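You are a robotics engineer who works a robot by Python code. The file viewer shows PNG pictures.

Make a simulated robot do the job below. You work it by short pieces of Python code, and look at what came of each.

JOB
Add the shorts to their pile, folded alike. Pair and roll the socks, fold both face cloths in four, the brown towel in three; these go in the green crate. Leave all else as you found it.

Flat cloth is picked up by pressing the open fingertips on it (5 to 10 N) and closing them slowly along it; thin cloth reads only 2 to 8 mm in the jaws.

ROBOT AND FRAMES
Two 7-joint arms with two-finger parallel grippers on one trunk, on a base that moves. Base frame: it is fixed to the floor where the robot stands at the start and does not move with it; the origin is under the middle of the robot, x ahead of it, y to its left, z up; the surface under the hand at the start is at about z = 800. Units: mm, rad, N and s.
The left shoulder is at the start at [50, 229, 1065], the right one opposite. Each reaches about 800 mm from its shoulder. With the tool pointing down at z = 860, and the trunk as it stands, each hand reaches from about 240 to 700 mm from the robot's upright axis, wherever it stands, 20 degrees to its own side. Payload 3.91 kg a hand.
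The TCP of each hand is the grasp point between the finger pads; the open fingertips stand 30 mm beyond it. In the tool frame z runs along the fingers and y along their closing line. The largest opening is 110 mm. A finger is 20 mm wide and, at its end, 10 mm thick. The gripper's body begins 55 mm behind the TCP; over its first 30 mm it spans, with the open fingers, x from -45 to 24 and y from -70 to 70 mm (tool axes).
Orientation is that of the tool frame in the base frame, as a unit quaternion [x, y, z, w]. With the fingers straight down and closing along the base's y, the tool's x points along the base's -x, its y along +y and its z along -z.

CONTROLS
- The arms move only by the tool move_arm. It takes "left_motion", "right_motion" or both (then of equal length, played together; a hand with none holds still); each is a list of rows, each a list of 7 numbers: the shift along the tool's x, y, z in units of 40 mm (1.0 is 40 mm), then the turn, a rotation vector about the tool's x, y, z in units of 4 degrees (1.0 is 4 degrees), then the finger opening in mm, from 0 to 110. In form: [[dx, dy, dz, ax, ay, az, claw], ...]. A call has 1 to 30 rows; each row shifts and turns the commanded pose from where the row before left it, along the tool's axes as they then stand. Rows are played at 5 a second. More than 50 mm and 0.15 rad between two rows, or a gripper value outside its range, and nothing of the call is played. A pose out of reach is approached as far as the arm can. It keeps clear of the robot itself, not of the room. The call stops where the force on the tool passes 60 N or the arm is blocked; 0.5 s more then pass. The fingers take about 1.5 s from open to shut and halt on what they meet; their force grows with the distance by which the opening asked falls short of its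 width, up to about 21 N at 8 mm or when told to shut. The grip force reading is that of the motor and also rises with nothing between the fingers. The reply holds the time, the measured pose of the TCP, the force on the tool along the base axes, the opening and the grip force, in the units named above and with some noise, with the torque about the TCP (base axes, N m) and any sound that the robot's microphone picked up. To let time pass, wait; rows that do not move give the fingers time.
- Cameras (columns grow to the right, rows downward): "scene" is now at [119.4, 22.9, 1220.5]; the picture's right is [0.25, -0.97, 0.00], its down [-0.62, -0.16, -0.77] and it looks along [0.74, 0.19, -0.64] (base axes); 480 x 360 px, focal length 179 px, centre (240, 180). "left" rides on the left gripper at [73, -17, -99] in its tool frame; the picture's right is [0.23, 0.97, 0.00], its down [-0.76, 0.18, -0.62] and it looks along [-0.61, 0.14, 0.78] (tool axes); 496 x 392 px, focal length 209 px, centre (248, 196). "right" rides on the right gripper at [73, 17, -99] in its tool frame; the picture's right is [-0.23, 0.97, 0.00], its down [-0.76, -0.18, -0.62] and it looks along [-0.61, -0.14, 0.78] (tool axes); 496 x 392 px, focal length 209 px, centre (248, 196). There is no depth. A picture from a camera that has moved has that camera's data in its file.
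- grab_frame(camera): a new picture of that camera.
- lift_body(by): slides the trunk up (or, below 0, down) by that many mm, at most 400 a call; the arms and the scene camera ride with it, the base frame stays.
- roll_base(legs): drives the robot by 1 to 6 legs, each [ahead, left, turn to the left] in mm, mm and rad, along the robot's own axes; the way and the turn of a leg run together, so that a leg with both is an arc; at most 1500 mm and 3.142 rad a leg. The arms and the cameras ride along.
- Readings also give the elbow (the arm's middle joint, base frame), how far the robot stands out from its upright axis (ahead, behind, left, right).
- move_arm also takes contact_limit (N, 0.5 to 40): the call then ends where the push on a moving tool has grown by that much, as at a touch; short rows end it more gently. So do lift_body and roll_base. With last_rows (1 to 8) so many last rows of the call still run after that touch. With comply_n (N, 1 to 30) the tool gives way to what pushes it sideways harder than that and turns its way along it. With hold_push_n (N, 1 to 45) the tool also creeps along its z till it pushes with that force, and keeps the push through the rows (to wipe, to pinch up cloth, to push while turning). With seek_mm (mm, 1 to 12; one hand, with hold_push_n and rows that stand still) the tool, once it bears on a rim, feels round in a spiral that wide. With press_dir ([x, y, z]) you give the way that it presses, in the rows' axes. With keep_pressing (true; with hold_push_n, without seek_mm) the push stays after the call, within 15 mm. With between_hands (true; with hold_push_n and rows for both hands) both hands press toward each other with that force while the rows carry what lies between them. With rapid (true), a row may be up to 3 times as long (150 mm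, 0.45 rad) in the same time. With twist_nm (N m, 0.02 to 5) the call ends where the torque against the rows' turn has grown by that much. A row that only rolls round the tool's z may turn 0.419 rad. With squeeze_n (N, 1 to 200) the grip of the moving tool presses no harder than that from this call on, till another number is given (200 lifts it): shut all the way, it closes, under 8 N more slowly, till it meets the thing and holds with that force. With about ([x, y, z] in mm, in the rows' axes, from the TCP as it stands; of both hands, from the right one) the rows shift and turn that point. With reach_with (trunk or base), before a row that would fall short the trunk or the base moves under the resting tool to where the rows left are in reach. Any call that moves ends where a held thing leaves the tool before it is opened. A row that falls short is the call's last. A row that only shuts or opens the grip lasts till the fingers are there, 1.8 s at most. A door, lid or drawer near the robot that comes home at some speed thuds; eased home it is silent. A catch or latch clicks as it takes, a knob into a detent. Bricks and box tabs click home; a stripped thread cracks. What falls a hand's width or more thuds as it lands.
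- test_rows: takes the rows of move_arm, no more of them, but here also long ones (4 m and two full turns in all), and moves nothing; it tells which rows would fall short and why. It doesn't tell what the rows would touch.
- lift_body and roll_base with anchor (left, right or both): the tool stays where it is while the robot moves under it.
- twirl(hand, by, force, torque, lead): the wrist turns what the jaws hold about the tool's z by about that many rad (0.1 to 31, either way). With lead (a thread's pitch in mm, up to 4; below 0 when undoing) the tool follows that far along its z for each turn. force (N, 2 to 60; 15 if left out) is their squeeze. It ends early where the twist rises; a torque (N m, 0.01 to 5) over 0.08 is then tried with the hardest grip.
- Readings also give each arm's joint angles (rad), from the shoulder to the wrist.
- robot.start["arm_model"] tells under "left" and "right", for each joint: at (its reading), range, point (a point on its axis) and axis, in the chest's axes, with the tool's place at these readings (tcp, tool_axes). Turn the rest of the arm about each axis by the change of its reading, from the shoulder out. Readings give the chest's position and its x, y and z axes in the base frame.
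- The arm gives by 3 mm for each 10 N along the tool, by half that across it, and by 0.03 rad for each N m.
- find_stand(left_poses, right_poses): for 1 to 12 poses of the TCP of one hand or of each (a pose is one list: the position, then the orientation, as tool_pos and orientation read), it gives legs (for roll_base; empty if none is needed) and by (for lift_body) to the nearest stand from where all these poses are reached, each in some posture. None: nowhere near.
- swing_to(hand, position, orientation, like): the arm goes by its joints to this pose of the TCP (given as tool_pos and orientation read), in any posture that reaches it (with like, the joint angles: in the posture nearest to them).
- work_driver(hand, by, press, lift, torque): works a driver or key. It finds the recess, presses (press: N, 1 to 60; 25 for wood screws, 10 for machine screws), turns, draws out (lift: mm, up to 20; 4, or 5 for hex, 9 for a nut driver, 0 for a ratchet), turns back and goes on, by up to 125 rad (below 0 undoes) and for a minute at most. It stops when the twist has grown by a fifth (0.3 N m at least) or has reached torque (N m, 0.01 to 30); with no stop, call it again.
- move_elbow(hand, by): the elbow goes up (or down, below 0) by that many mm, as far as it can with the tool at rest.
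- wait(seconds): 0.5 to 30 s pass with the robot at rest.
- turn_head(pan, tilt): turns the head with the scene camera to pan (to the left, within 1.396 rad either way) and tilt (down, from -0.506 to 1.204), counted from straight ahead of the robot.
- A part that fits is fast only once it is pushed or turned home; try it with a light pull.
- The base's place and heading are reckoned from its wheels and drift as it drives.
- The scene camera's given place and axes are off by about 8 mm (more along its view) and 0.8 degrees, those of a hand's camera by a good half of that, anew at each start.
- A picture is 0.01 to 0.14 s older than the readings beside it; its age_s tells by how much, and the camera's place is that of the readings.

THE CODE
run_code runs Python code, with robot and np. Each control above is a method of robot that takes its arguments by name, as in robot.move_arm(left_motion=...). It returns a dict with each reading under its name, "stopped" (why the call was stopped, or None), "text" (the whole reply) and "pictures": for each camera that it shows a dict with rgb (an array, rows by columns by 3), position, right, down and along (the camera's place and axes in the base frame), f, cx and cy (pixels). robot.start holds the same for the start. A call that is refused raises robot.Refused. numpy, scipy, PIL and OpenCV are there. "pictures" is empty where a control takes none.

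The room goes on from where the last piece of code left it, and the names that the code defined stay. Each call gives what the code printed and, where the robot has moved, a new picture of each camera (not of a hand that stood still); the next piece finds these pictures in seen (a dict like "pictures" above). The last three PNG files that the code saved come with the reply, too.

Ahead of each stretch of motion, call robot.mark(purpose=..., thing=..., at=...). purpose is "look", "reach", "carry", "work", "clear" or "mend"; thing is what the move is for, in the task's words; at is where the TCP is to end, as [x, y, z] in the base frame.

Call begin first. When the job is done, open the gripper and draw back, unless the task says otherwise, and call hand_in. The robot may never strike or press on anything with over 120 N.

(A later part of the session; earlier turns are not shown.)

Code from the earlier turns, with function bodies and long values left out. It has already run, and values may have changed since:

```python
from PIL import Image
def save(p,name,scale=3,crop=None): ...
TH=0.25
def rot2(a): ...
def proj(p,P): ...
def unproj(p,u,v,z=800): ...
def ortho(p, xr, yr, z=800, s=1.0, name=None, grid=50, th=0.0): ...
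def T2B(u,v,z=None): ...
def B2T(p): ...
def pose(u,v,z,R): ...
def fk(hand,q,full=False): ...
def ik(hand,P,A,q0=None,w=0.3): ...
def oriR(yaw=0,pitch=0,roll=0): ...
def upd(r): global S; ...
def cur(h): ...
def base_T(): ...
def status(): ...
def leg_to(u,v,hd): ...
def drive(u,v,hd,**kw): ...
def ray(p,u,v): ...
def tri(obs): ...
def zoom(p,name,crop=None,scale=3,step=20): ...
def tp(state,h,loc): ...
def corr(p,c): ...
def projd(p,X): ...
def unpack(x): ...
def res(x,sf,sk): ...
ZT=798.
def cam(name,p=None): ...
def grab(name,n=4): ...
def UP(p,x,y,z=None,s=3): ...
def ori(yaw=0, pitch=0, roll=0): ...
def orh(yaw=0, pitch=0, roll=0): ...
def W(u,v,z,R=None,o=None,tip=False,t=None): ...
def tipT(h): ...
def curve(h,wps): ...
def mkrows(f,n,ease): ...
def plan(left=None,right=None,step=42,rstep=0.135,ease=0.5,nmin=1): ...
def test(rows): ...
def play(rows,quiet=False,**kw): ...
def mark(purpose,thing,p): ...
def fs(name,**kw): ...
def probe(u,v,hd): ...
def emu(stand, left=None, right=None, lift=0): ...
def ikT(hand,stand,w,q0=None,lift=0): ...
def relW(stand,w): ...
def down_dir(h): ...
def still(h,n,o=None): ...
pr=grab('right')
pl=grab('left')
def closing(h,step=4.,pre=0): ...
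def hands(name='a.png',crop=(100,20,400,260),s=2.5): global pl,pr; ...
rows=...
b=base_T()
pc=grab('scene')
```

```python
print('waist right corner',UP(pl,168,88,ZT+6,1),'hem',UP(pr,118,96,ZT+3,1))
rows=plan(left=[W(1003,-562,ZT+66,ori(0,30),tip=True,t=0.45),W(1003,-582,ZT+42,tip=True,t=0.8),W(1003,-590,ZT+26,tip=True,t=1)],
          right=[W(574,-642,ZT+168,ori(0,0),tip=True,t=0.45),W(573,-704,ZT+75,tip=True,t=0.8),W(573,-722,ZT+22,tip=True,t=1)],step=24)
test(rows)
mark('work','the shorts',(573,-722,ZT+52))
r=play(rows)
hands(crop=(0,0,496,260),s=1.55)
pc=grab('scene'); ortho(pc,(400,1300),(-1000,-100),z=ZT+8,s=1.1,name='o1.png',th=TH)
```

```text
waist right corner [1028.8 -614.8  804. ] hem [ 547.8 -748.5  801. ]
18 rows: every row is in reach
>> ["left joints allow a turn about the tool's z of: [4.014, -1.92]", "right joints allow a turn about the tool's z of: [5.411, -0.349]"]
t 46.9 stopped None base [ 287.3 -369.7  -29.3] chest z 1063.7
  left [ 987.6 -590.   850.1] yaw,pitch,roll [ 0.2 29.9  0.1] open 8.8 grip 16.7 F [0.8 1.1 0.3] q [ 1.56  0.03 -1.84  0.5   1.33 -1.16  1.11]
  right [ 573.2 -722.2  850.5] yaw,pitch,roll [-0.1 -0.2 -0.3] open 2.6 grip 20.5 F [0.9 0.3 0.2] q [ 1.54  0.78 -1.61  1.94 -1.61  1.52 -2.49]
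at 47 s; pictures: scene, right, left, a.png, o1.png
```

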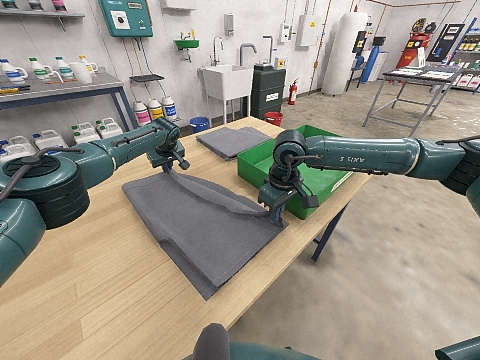

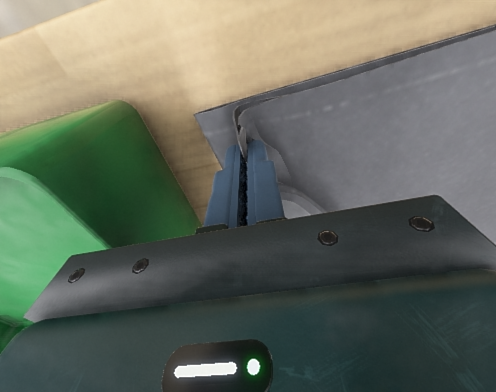

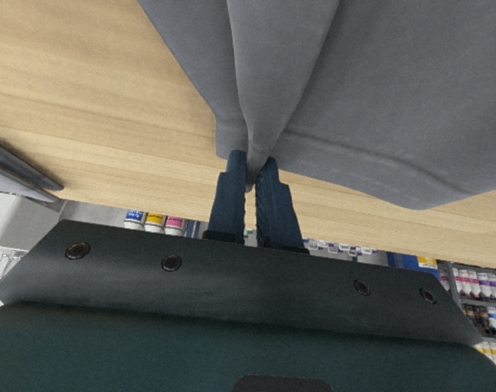

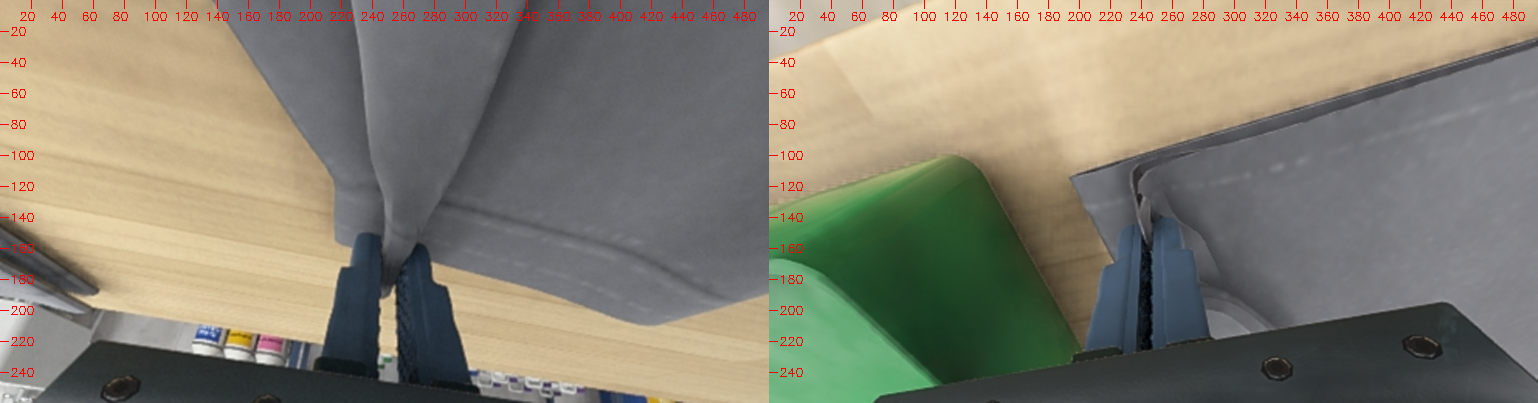

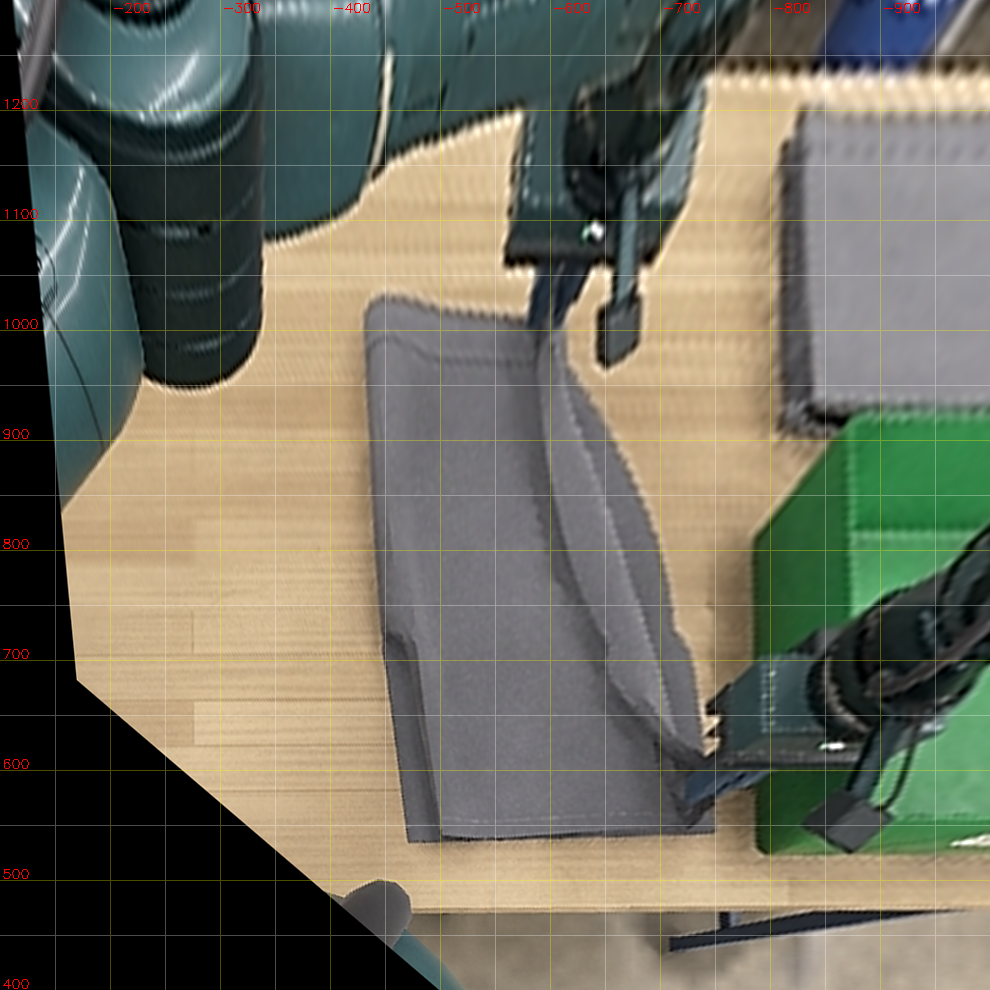

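```python
rows=plan(left=[W(1002,-565,ZT+60,tip=True,t=0.5),W(999,-530,ZT+95,tip=True,t=1)],
          right=[W(573,-630,ZT+150,tip=True,t=0.5),W(573,-510,ZT+240,tip=True,t=1)],step=30)
test(rows)
mark('mend','the shorts',(573,-510,ZT+270))
r=play(rows)
hands(crop=(0,0,496,260),s=1.55)
pc=grab('scene'); ortho(pc,(400,1300),(-1000,-100),z=ZT+4,s=1.1,name='o1.png',th=TH)
```

```text
13 rows: every row is in reach
>> ["left joints allow a turn about the tool's z of: [4.189, -1.745]", "right joints allow a turn about the tool's z of: [5.76, -1.047]"]
t 50.0 stopped None base [ 287.3 -369.7  -29.3] chest z 1063.9
  left [ 984.7 -530.5  918.9] yaw,pitch,roll [ 0.1 29.8  0.1] open 8.6 grip 16.4 F [0.5 1.1 0.1] q [ 1.73  0.32 -1.85  0.96  1.34 -1.27  1.22]
  right [ 572.8 -511.4 1068.9] yaw,pitch,roll [-0.2 -0.  -0.3] open 2.6 grip 20.8 F [ 0.8  0.1 -1. ] q [ 1.98  0.21 -1.34  1.79 -1.1   1.78 -1.98]
at 51 s; pictures: scene, right, left, a.png, o1.png
```

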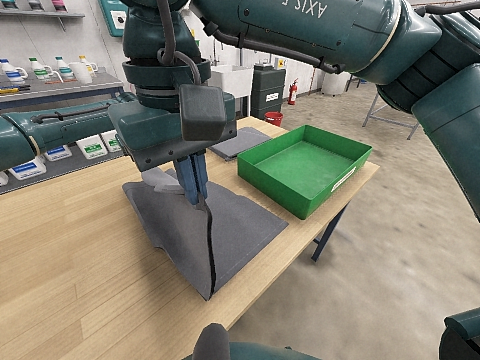

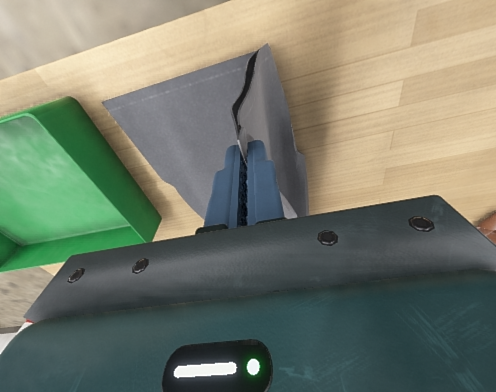

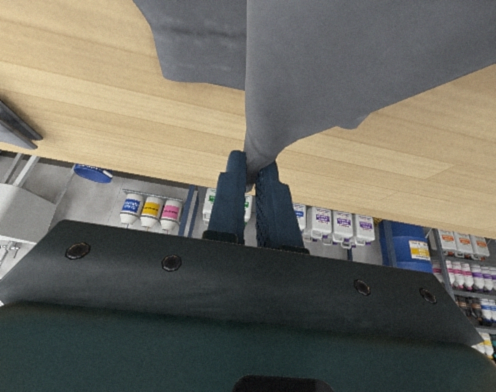

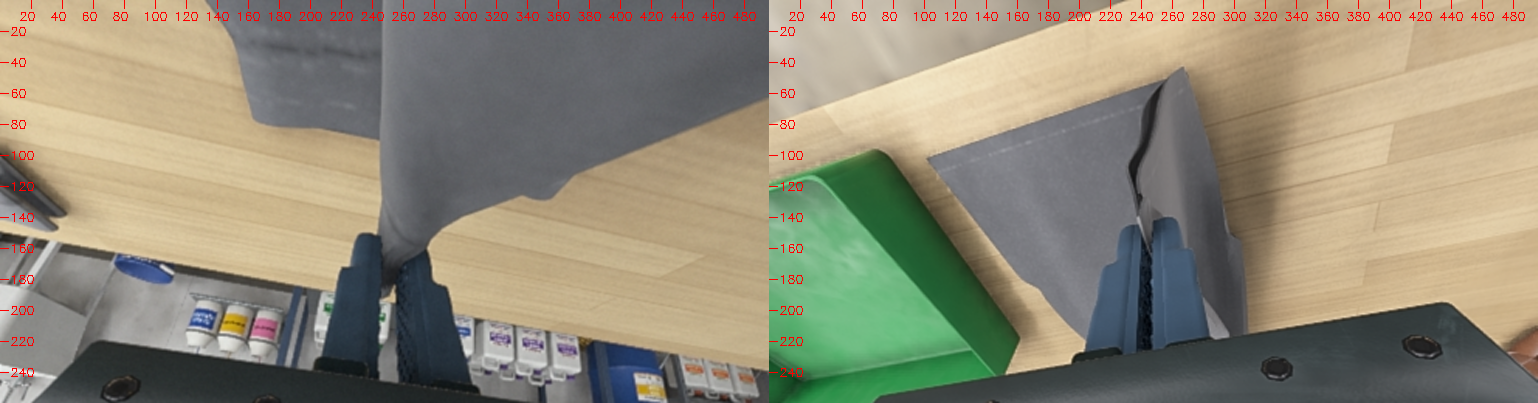

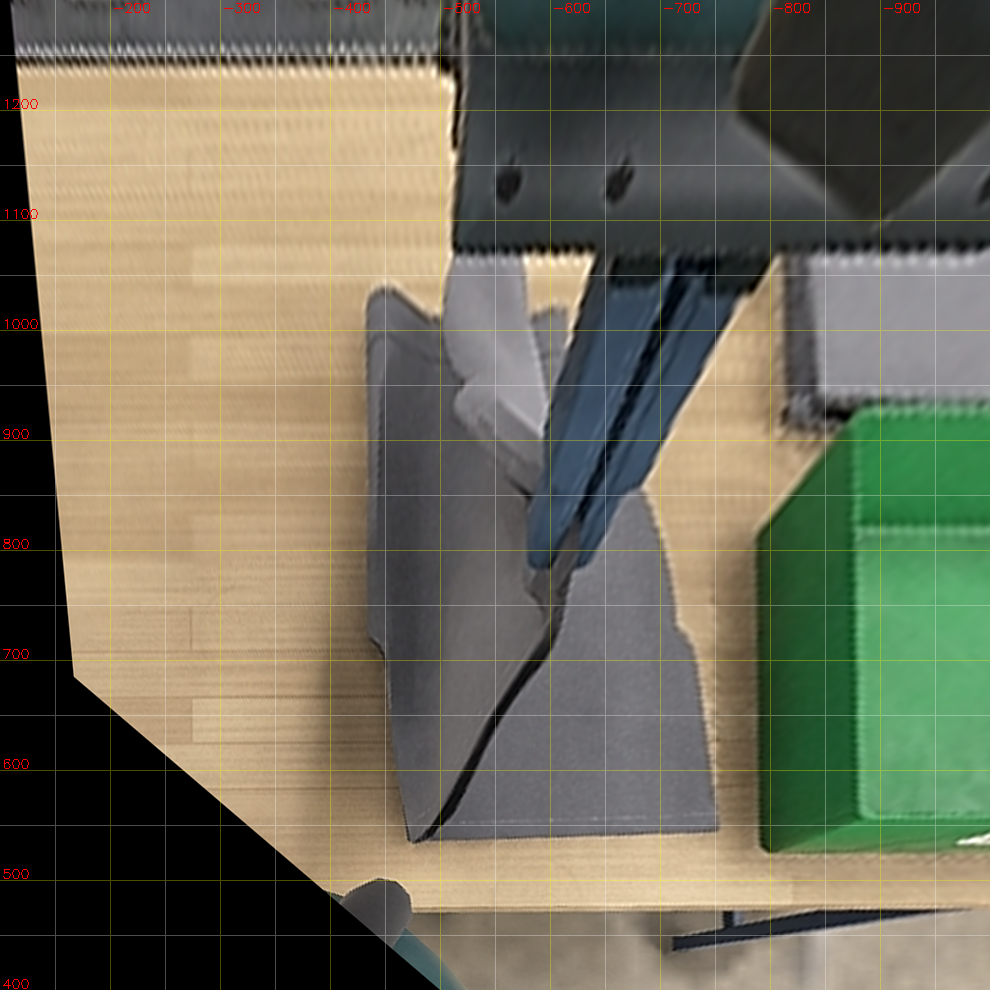

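```python
rows=plan(left=[W(1001,-553,ZT+72,ori(0,30),tip=True,t=0.4),W(1003,-576,ZT+45,tip=True,t=0.75),W(1004,-587,ZT+24,tip=True,t=1)],
          right=[W(573,-580,ZT+170,ori(0,0),tip=True,t=0.4),W(572,-645,ZT+84,tip=True,t=0.75),W(571,-690,ZT+19,tip=True,t=1)],step=26)
test(rows)
mark('work','the shorts',(571,-690,ZT+49))
r=play(rows)
hands(crop=(0,0,496,260),s=1.55)
pc=grab('scene'); ortho(pc,(400,1300),(-1000,-100),z=ZT+6,s=1.1,name='o1.png',th=TH)
```

```text
16 rows: every row is in reach
>> ["left joints allow a turn about the tool's z of: [4.014, -1.92]", "right joints allow a turn about the tool's z of: [5.411, -0.524]"]
t 55.0 stopped None base [ 287.3 -369.7  -29.3] chest z 1063.0
  left [ 988.7 -586.2  847.7] yaw,pitch,roll [-0.2 30.2 -0.3] open 8.6 grip 16.3 F [0.5 1.4 0.3] q [ 1.55  0.06 -1.83  0.56  1.3  -1.15  1.13]
  right [ 571.1 -688.8  846.8] yaw,pitch,roll [0.5 0.1 0.6] open 2.9 grip 21.0 F [0.8 0.5 1.9] q [ 1.56  0.73 -1.64  1.99 -1.61  1.49 -2.4 ]
at 55 s; pictures: scene, right, left, a.png, o1.png
```

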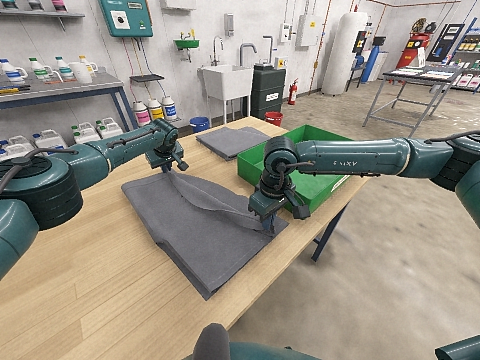

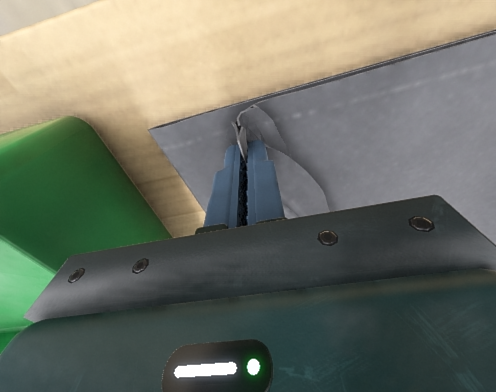

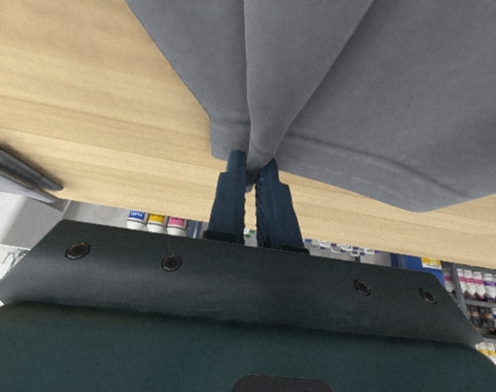

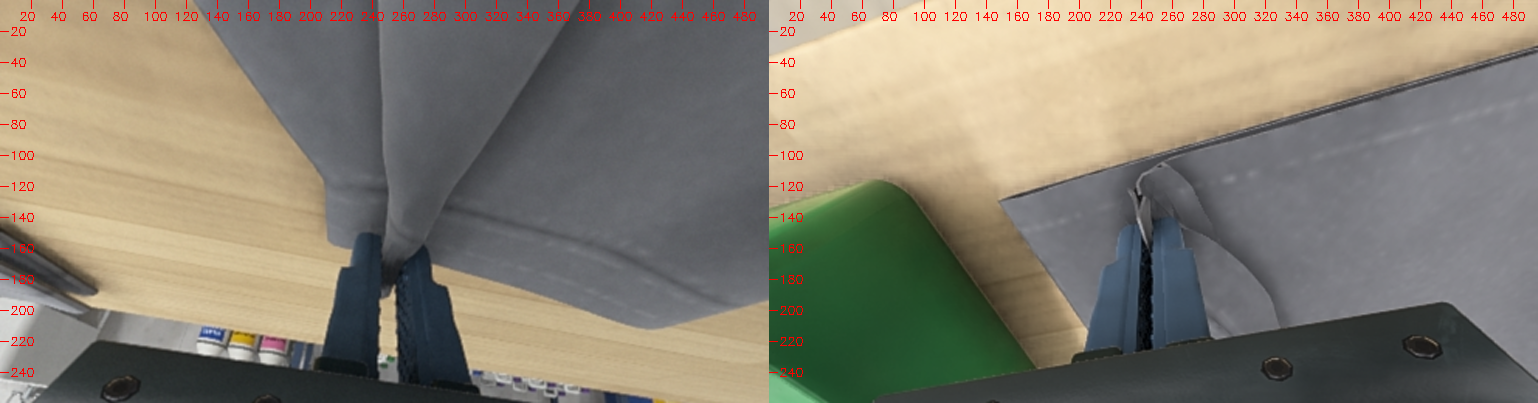

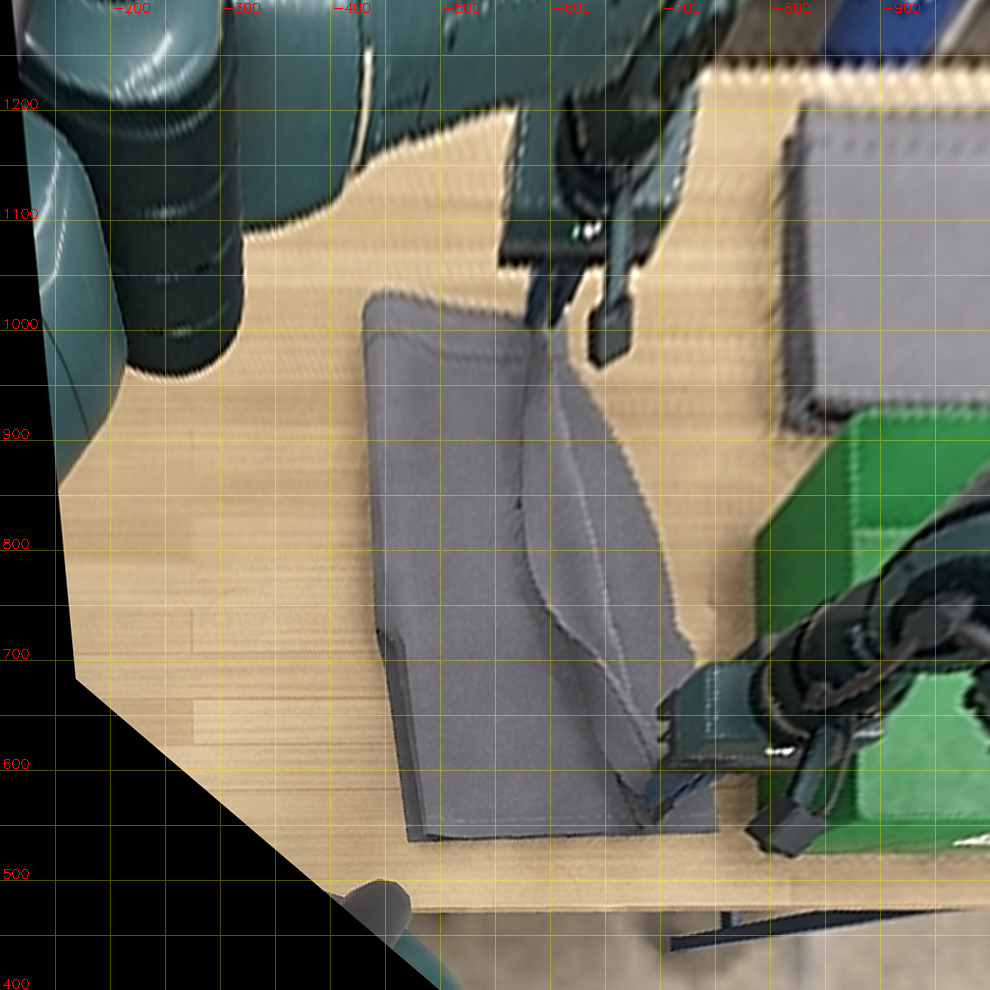

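```python
mark('clear','the shorts',(571,-705,ZT+55))
rows=plan(left=[W(1002,-594,ZT+27,ori(0,31),o=30,tip=True)],right=[W(571,-703,ZT+23,o=32,tip=True)],nmin=4,ease=0)
r=play(rows)
hands(crop=(0,0,496,260),s=1.55)
pc=grab('scene'); ortho(pc,(400,1300),(-1000,-100),z=ZT+6,s=1.1,name='o1.png',th=TH)
```

```text
>> ["left joints allow a turn about the tool's z of: [4.014, -1.92]", "right joints allow a turn about the tool's z of: [5.411, -0.524]"]
t 56.2 stopped None base [ 287.3 -369.7  -29.3] chest z 1063.0
  left [ 986.3 -594.6  850.7] yaw,pitch,roll [-0.1 30.7  0.2] open 30.1 grip 0.0 F [1.2 1.4 0. ] q [ 1.55  0.01 -1.82  0.49  1.3  -1.16  1.11]
  right [ 570.3 -702.9  850.8] yaw,pitch,roll [0.4 0.1 0.5] open 32.1 grip 0.0 F [ 0.2  0.5 -0.3] q [ 1.56  0.76 -1.64  1.98 -1.6   1.5  -2.44]
at 56 s; pictures: scene, right, left, a.png, o1.png
```

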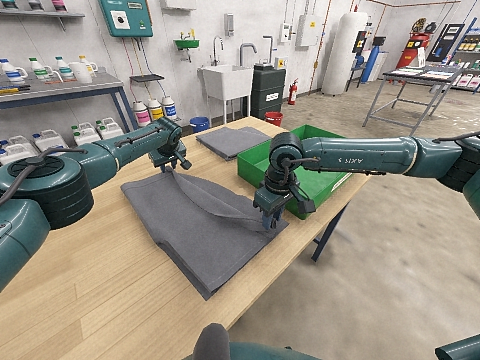

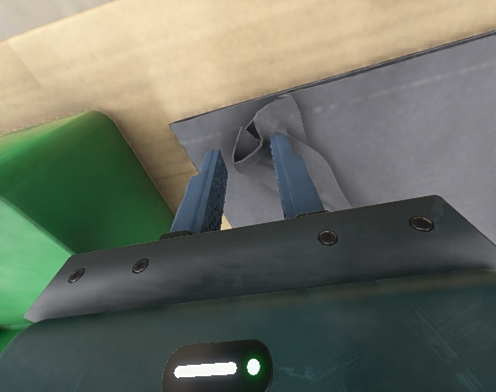

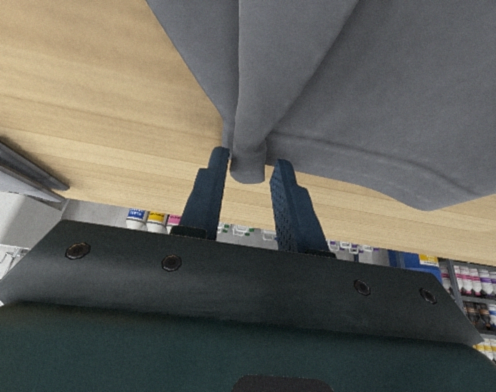

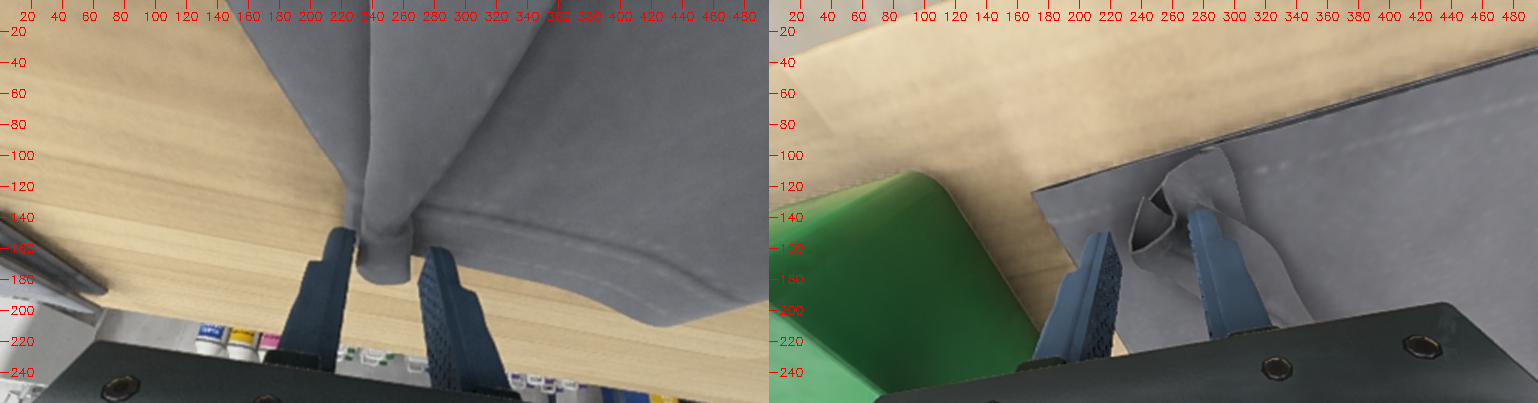

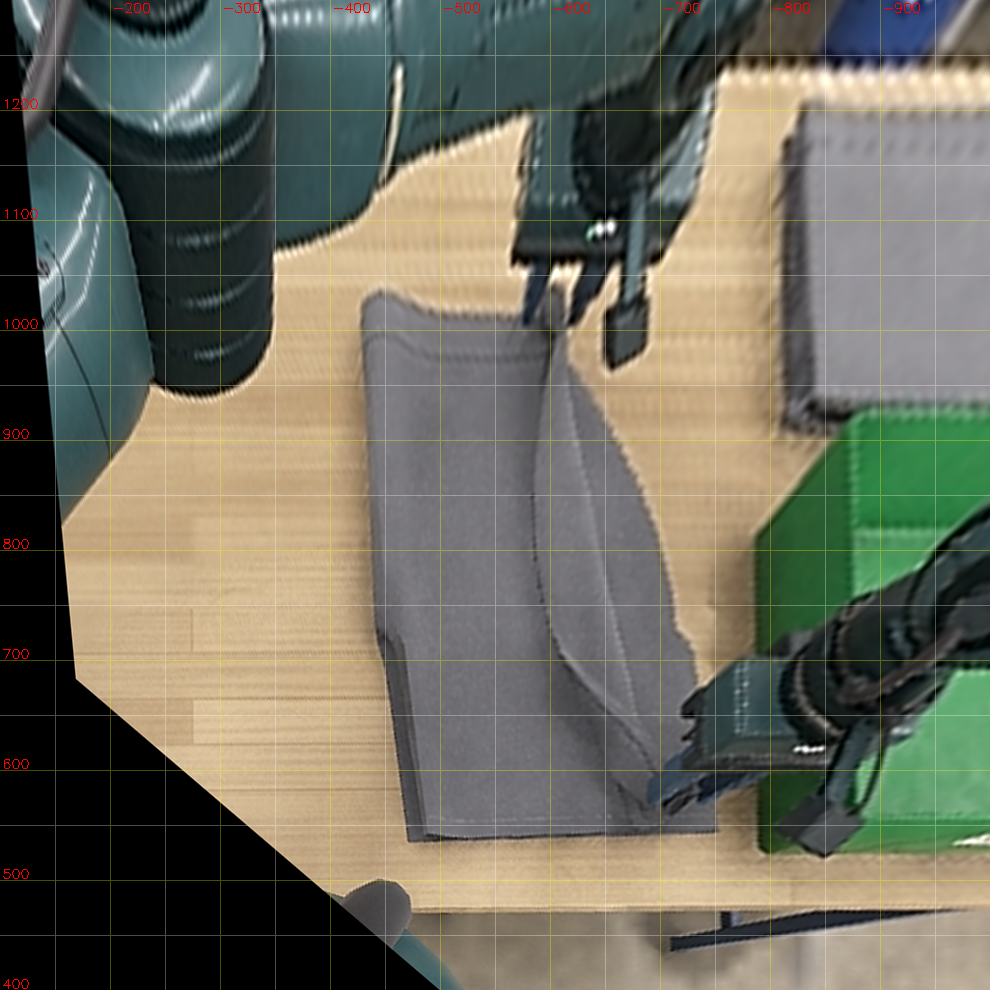

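```python
zoom(pr,'a.png',(140,60,400,240),5)
zoom(pc,'s.png',(110,140,310,310),6)
```

```text
at 56 s; pictures: a.png, s.png
```

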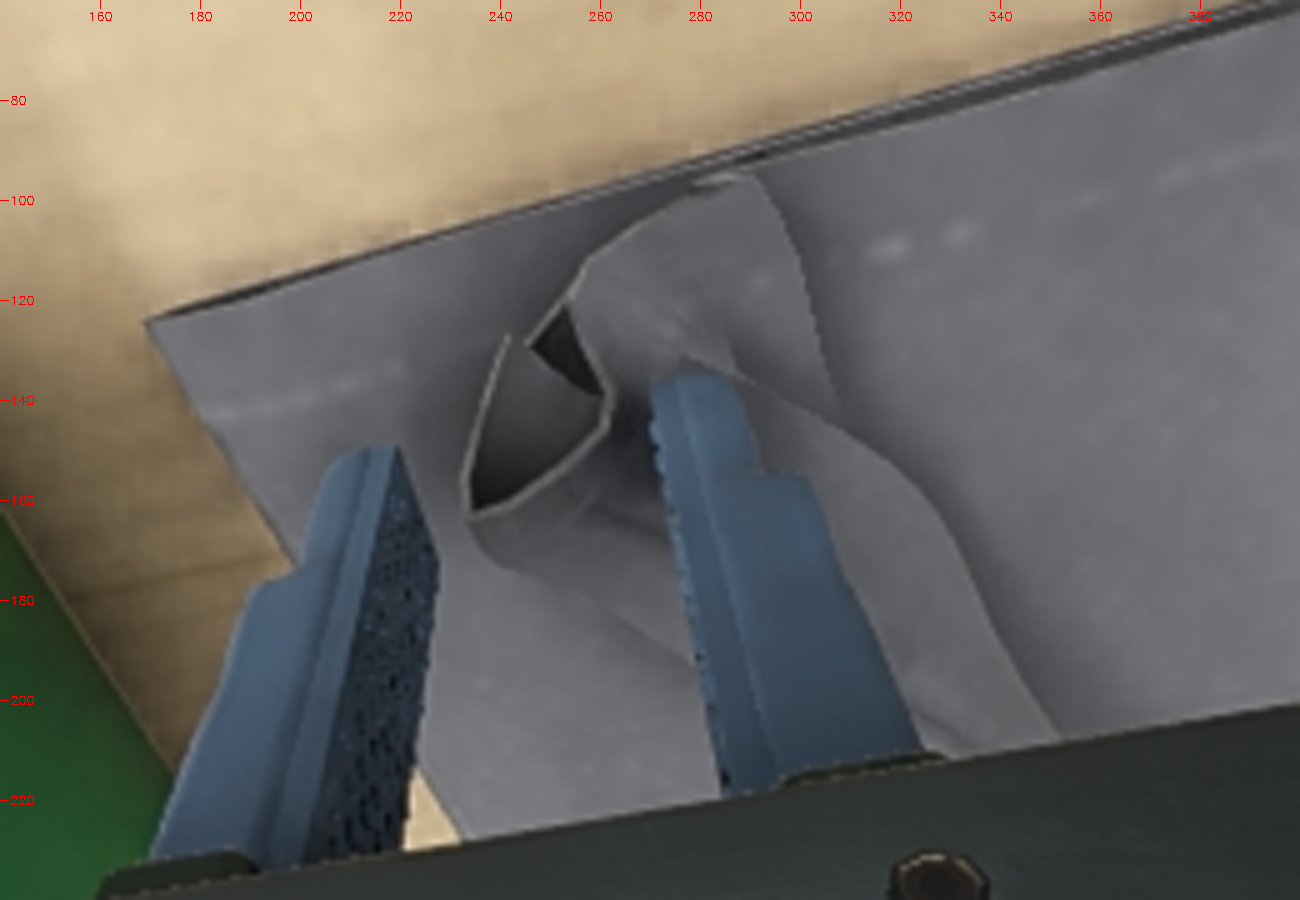

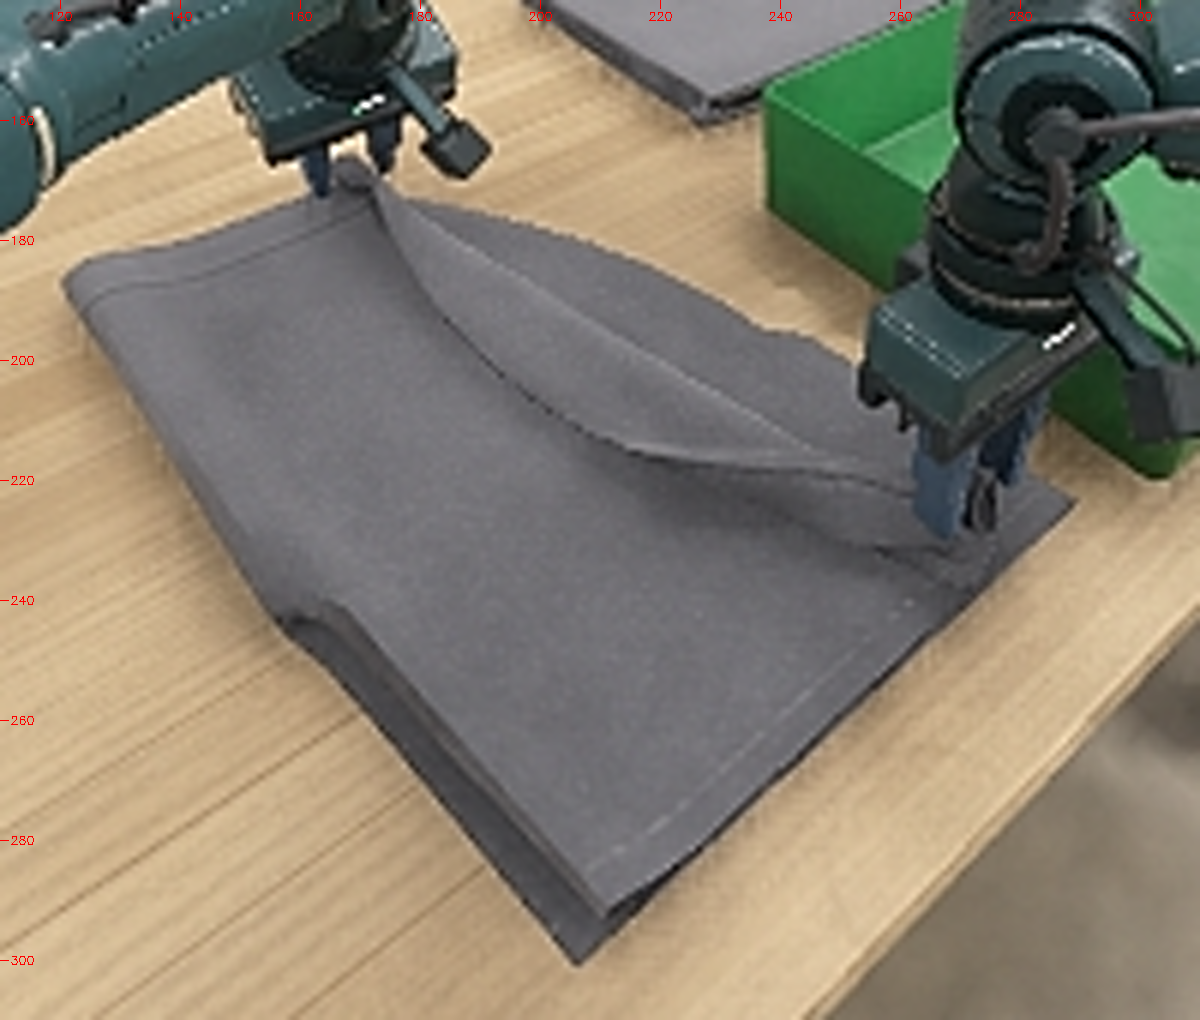

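```python
mark('clear','the shorts',(590,-735,ZT+130))
rows=plan(left=[W(998,-618,ZT+29,ori(0,34),o=30,tip=True,t=0.4),W(985,-628,ZT+45,tip=True,t=0.6),W(945,-600,ZT+100,ori(0,22),o=30,tip=True,t=1)],
          right=[W(571,-735,ZT+23,o=30,tip=True,t=0.4),W(572,-748,ZT+40,tip=True,t=0.6),W(600,-725,ZT+100,o=30,tip=True,t=1)],step=20)
test(rows)
r=play(rows)
hands(crop=(0,0,496,260),s=1.55)
pc=grab('scene'); zoom(pc,'s.png',(110,120,330,310),6)
```

```text
10 rows: every row is in reach
>> ["left joints allow a turn about the tool's z of: [4.189, -1.745]", "right joints allow a turn about the tool's z of: [5.585, -0.349]"]
t 58.7 stopped None base [ 287.3 -369.7  -29.3] chest z 1063.8
  left [ 933.4 -600.1  925.9] yaw,pitch,roll [ 0.1 22.3  0.1] open 30.1 grip 0.0 F [0.8 0.7 0.4] q [ 1.72  0.1  -1.78  0.74  1.46 -1.39  1.18]
  right [ 599.6 -725.4  928.4] yaw,pitch,roll [0.4 0.  0.3] open 29.0 grip 0.0 F [0.2 0.  0. ] q [ 1.7   0.72 -1.56  1.82 -1.45  1.63 -2.56]
at 59 s; pictures: scene, right, left, a.png, s.png
```

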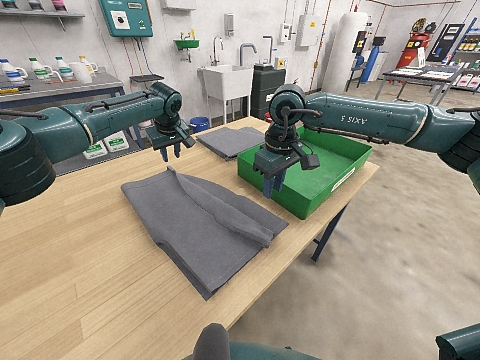

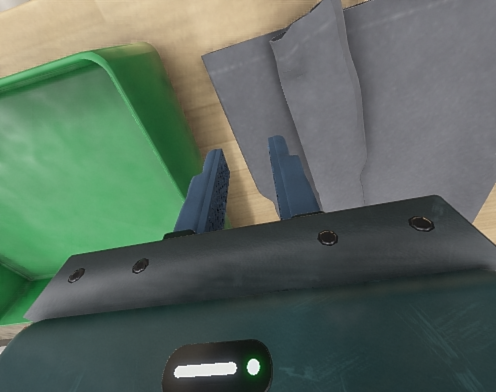

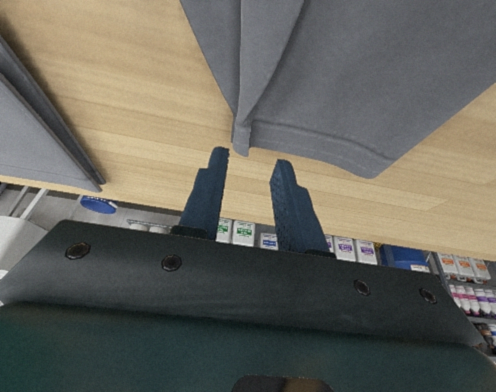

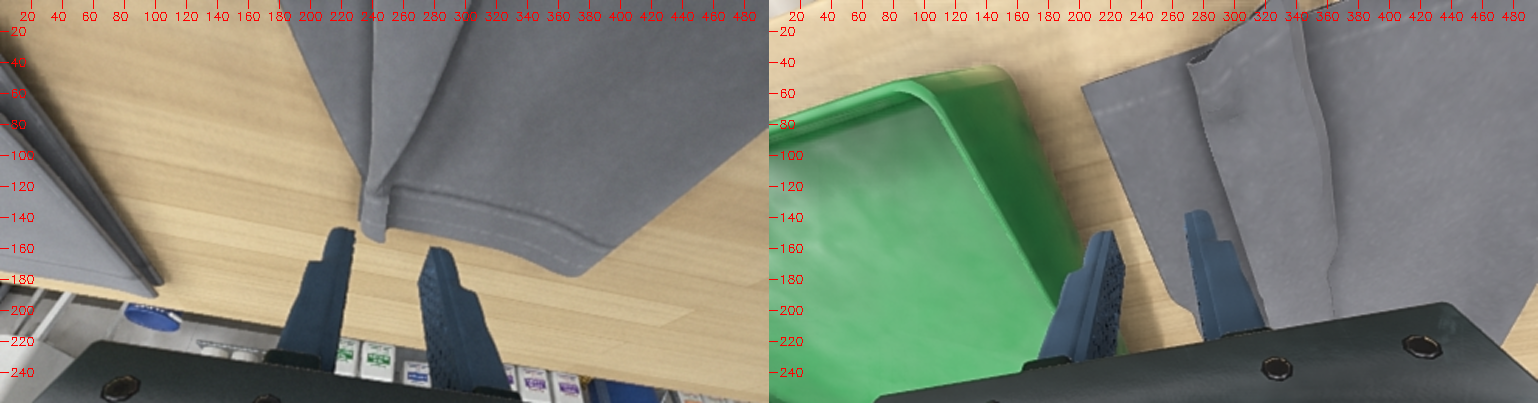

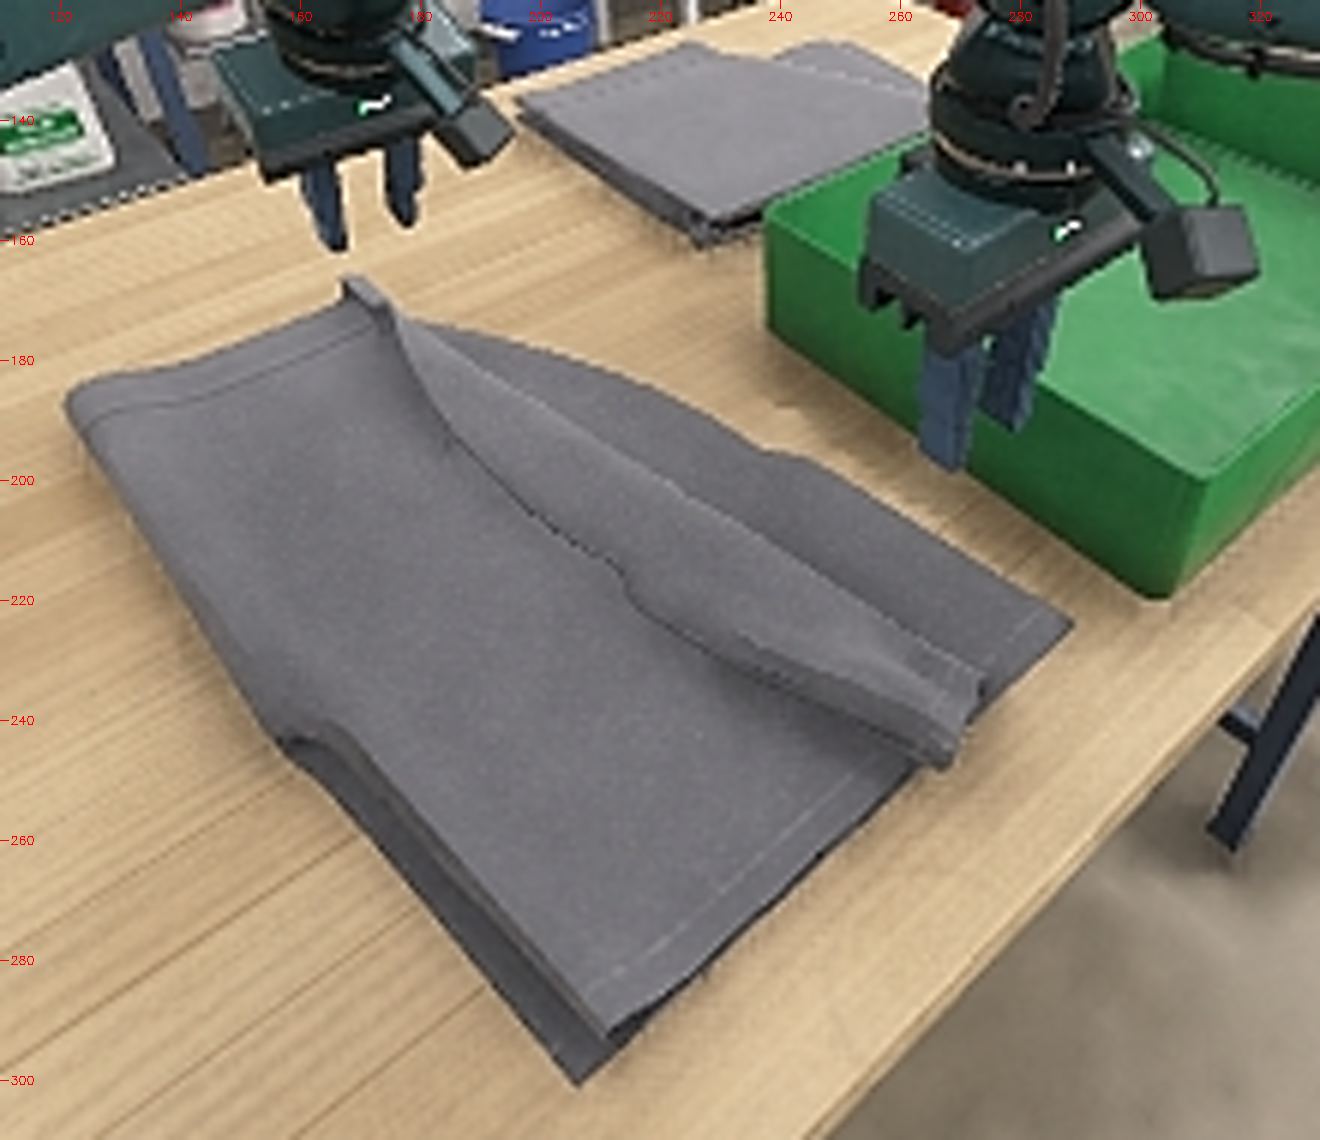

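```python
a=ortho(pc,(500,1080),(-820,-400),z=ZT+12,s=1.7,th=TH)
b=ortho(pr,(500,1080),(-820,-400),z=ZT+12,s=1.7,th=TH)
Image.fromarray(np.hstack([a,b])).save('o1.png')
```

```text
at 59 s; pictures: o1.png
```

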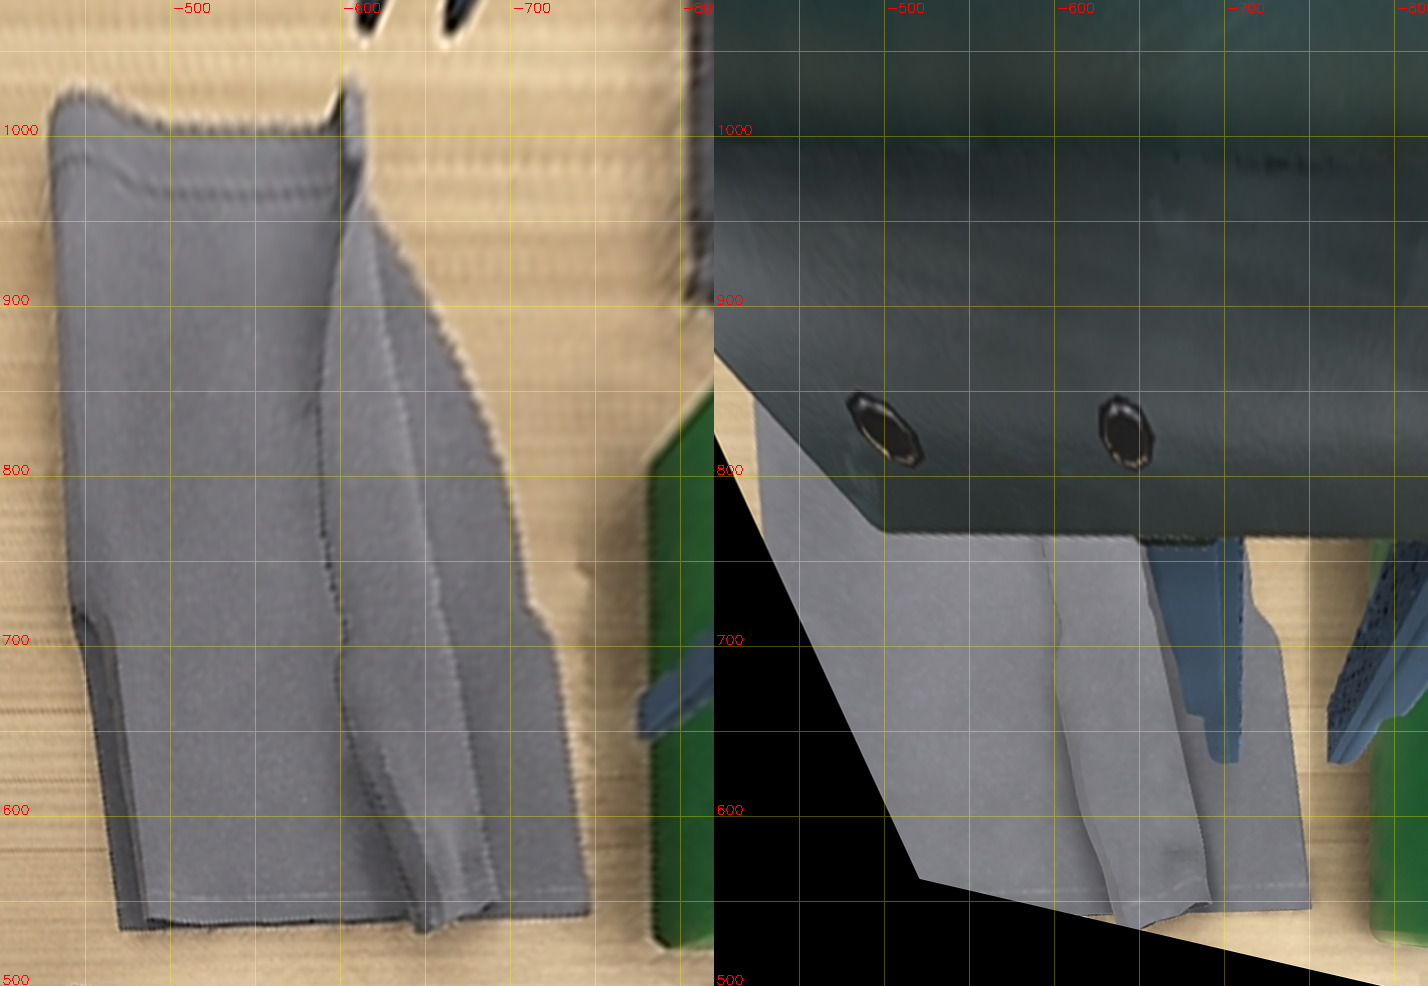

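```python
rows=plan(left=[W(800,-420,ZT+130,ori(-45,0),o=50,tip=True)],
          right=[W(660,-600,ZT+75,ori(-70),o=85,tip=True,t=0.7),W(680,-572,ZT+30,ori(-90),o=100,tip=True,t=0.92),W(680,-572,ZT+10,tip=True,t=1)],step=35)
test(rows)
mark('mend','the shorts',(680,-740,ZT+50))
r=play(rows)
rows=plan(right=[W(680,-630,ZT+11,tip=True),W(680,-690,ZT+14,tip=True),W(682,-738,ZT+16,tip=True),W(700,-738,ZT+70,tip=True)],step=16)
test(rows)
r=play(rows)
hands(crop=(0,0,496,260),s=1.55)
pc=grab('scene'); zoom(pc,'s.png',(110,120,330,310),6)
```

```text
17 rows: every row is in reach
>> ["left joints allow a turn about the tool's z of: [3.665, -2.618]", "right joints allow a turn about the tool's z of: [3.665, -2.269]"]
t 62.5 stopped None base [ 287.3 -369.7  -29.3] chest z 1063.5
  left [ 800.2 -419.7  957.8] yaw,pitch,roll [-44.9   0.1  -0.1] open 49.3 grip 0.0 F [0.4 0.1 0. ] q [ 1.84  0.79 -1.67  1.71  1.77 -1.63  0.65]
  right [ 680.7 -571.8  837.4] yaw,pitch,roll [-90.1  -0.2   0. ] open 99.4 grip 0.0 F [0.2 0.  0.1] q [ 1.59  0.19 -1.71  1.55 -1.55  1.44 -0.73]
23 rows: every row is in reach
>> ["right joints allow a turn about the tool's z of: [4.189, -1.745]"]
t 67.6 stopped None base [ 287.3 -369.7  -29.3] chest z 1063.3
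  left [ 800.3 -419.4  957.4] yaw,pitch,roll [-44.8   0.1  -0.1] open 49.3 grip 0.0 F [-0.1  0.1  0.2] q [ 1.84  0.79 -1.67  1.72  1.77 -1.63  0.66]
  right [ 698.9 -739.2  898.3] yaw,pitch,roll [-90.1  -0.3  -0. ] open 99.4 grip 0.0 F [ 0.3  0.3 -0.3] q [ 1.68  0.44 -1.67  1.34 -1.46  1.55 -1.19]
at 68 s; pictures: scene, right, left, a.png, s.png
```

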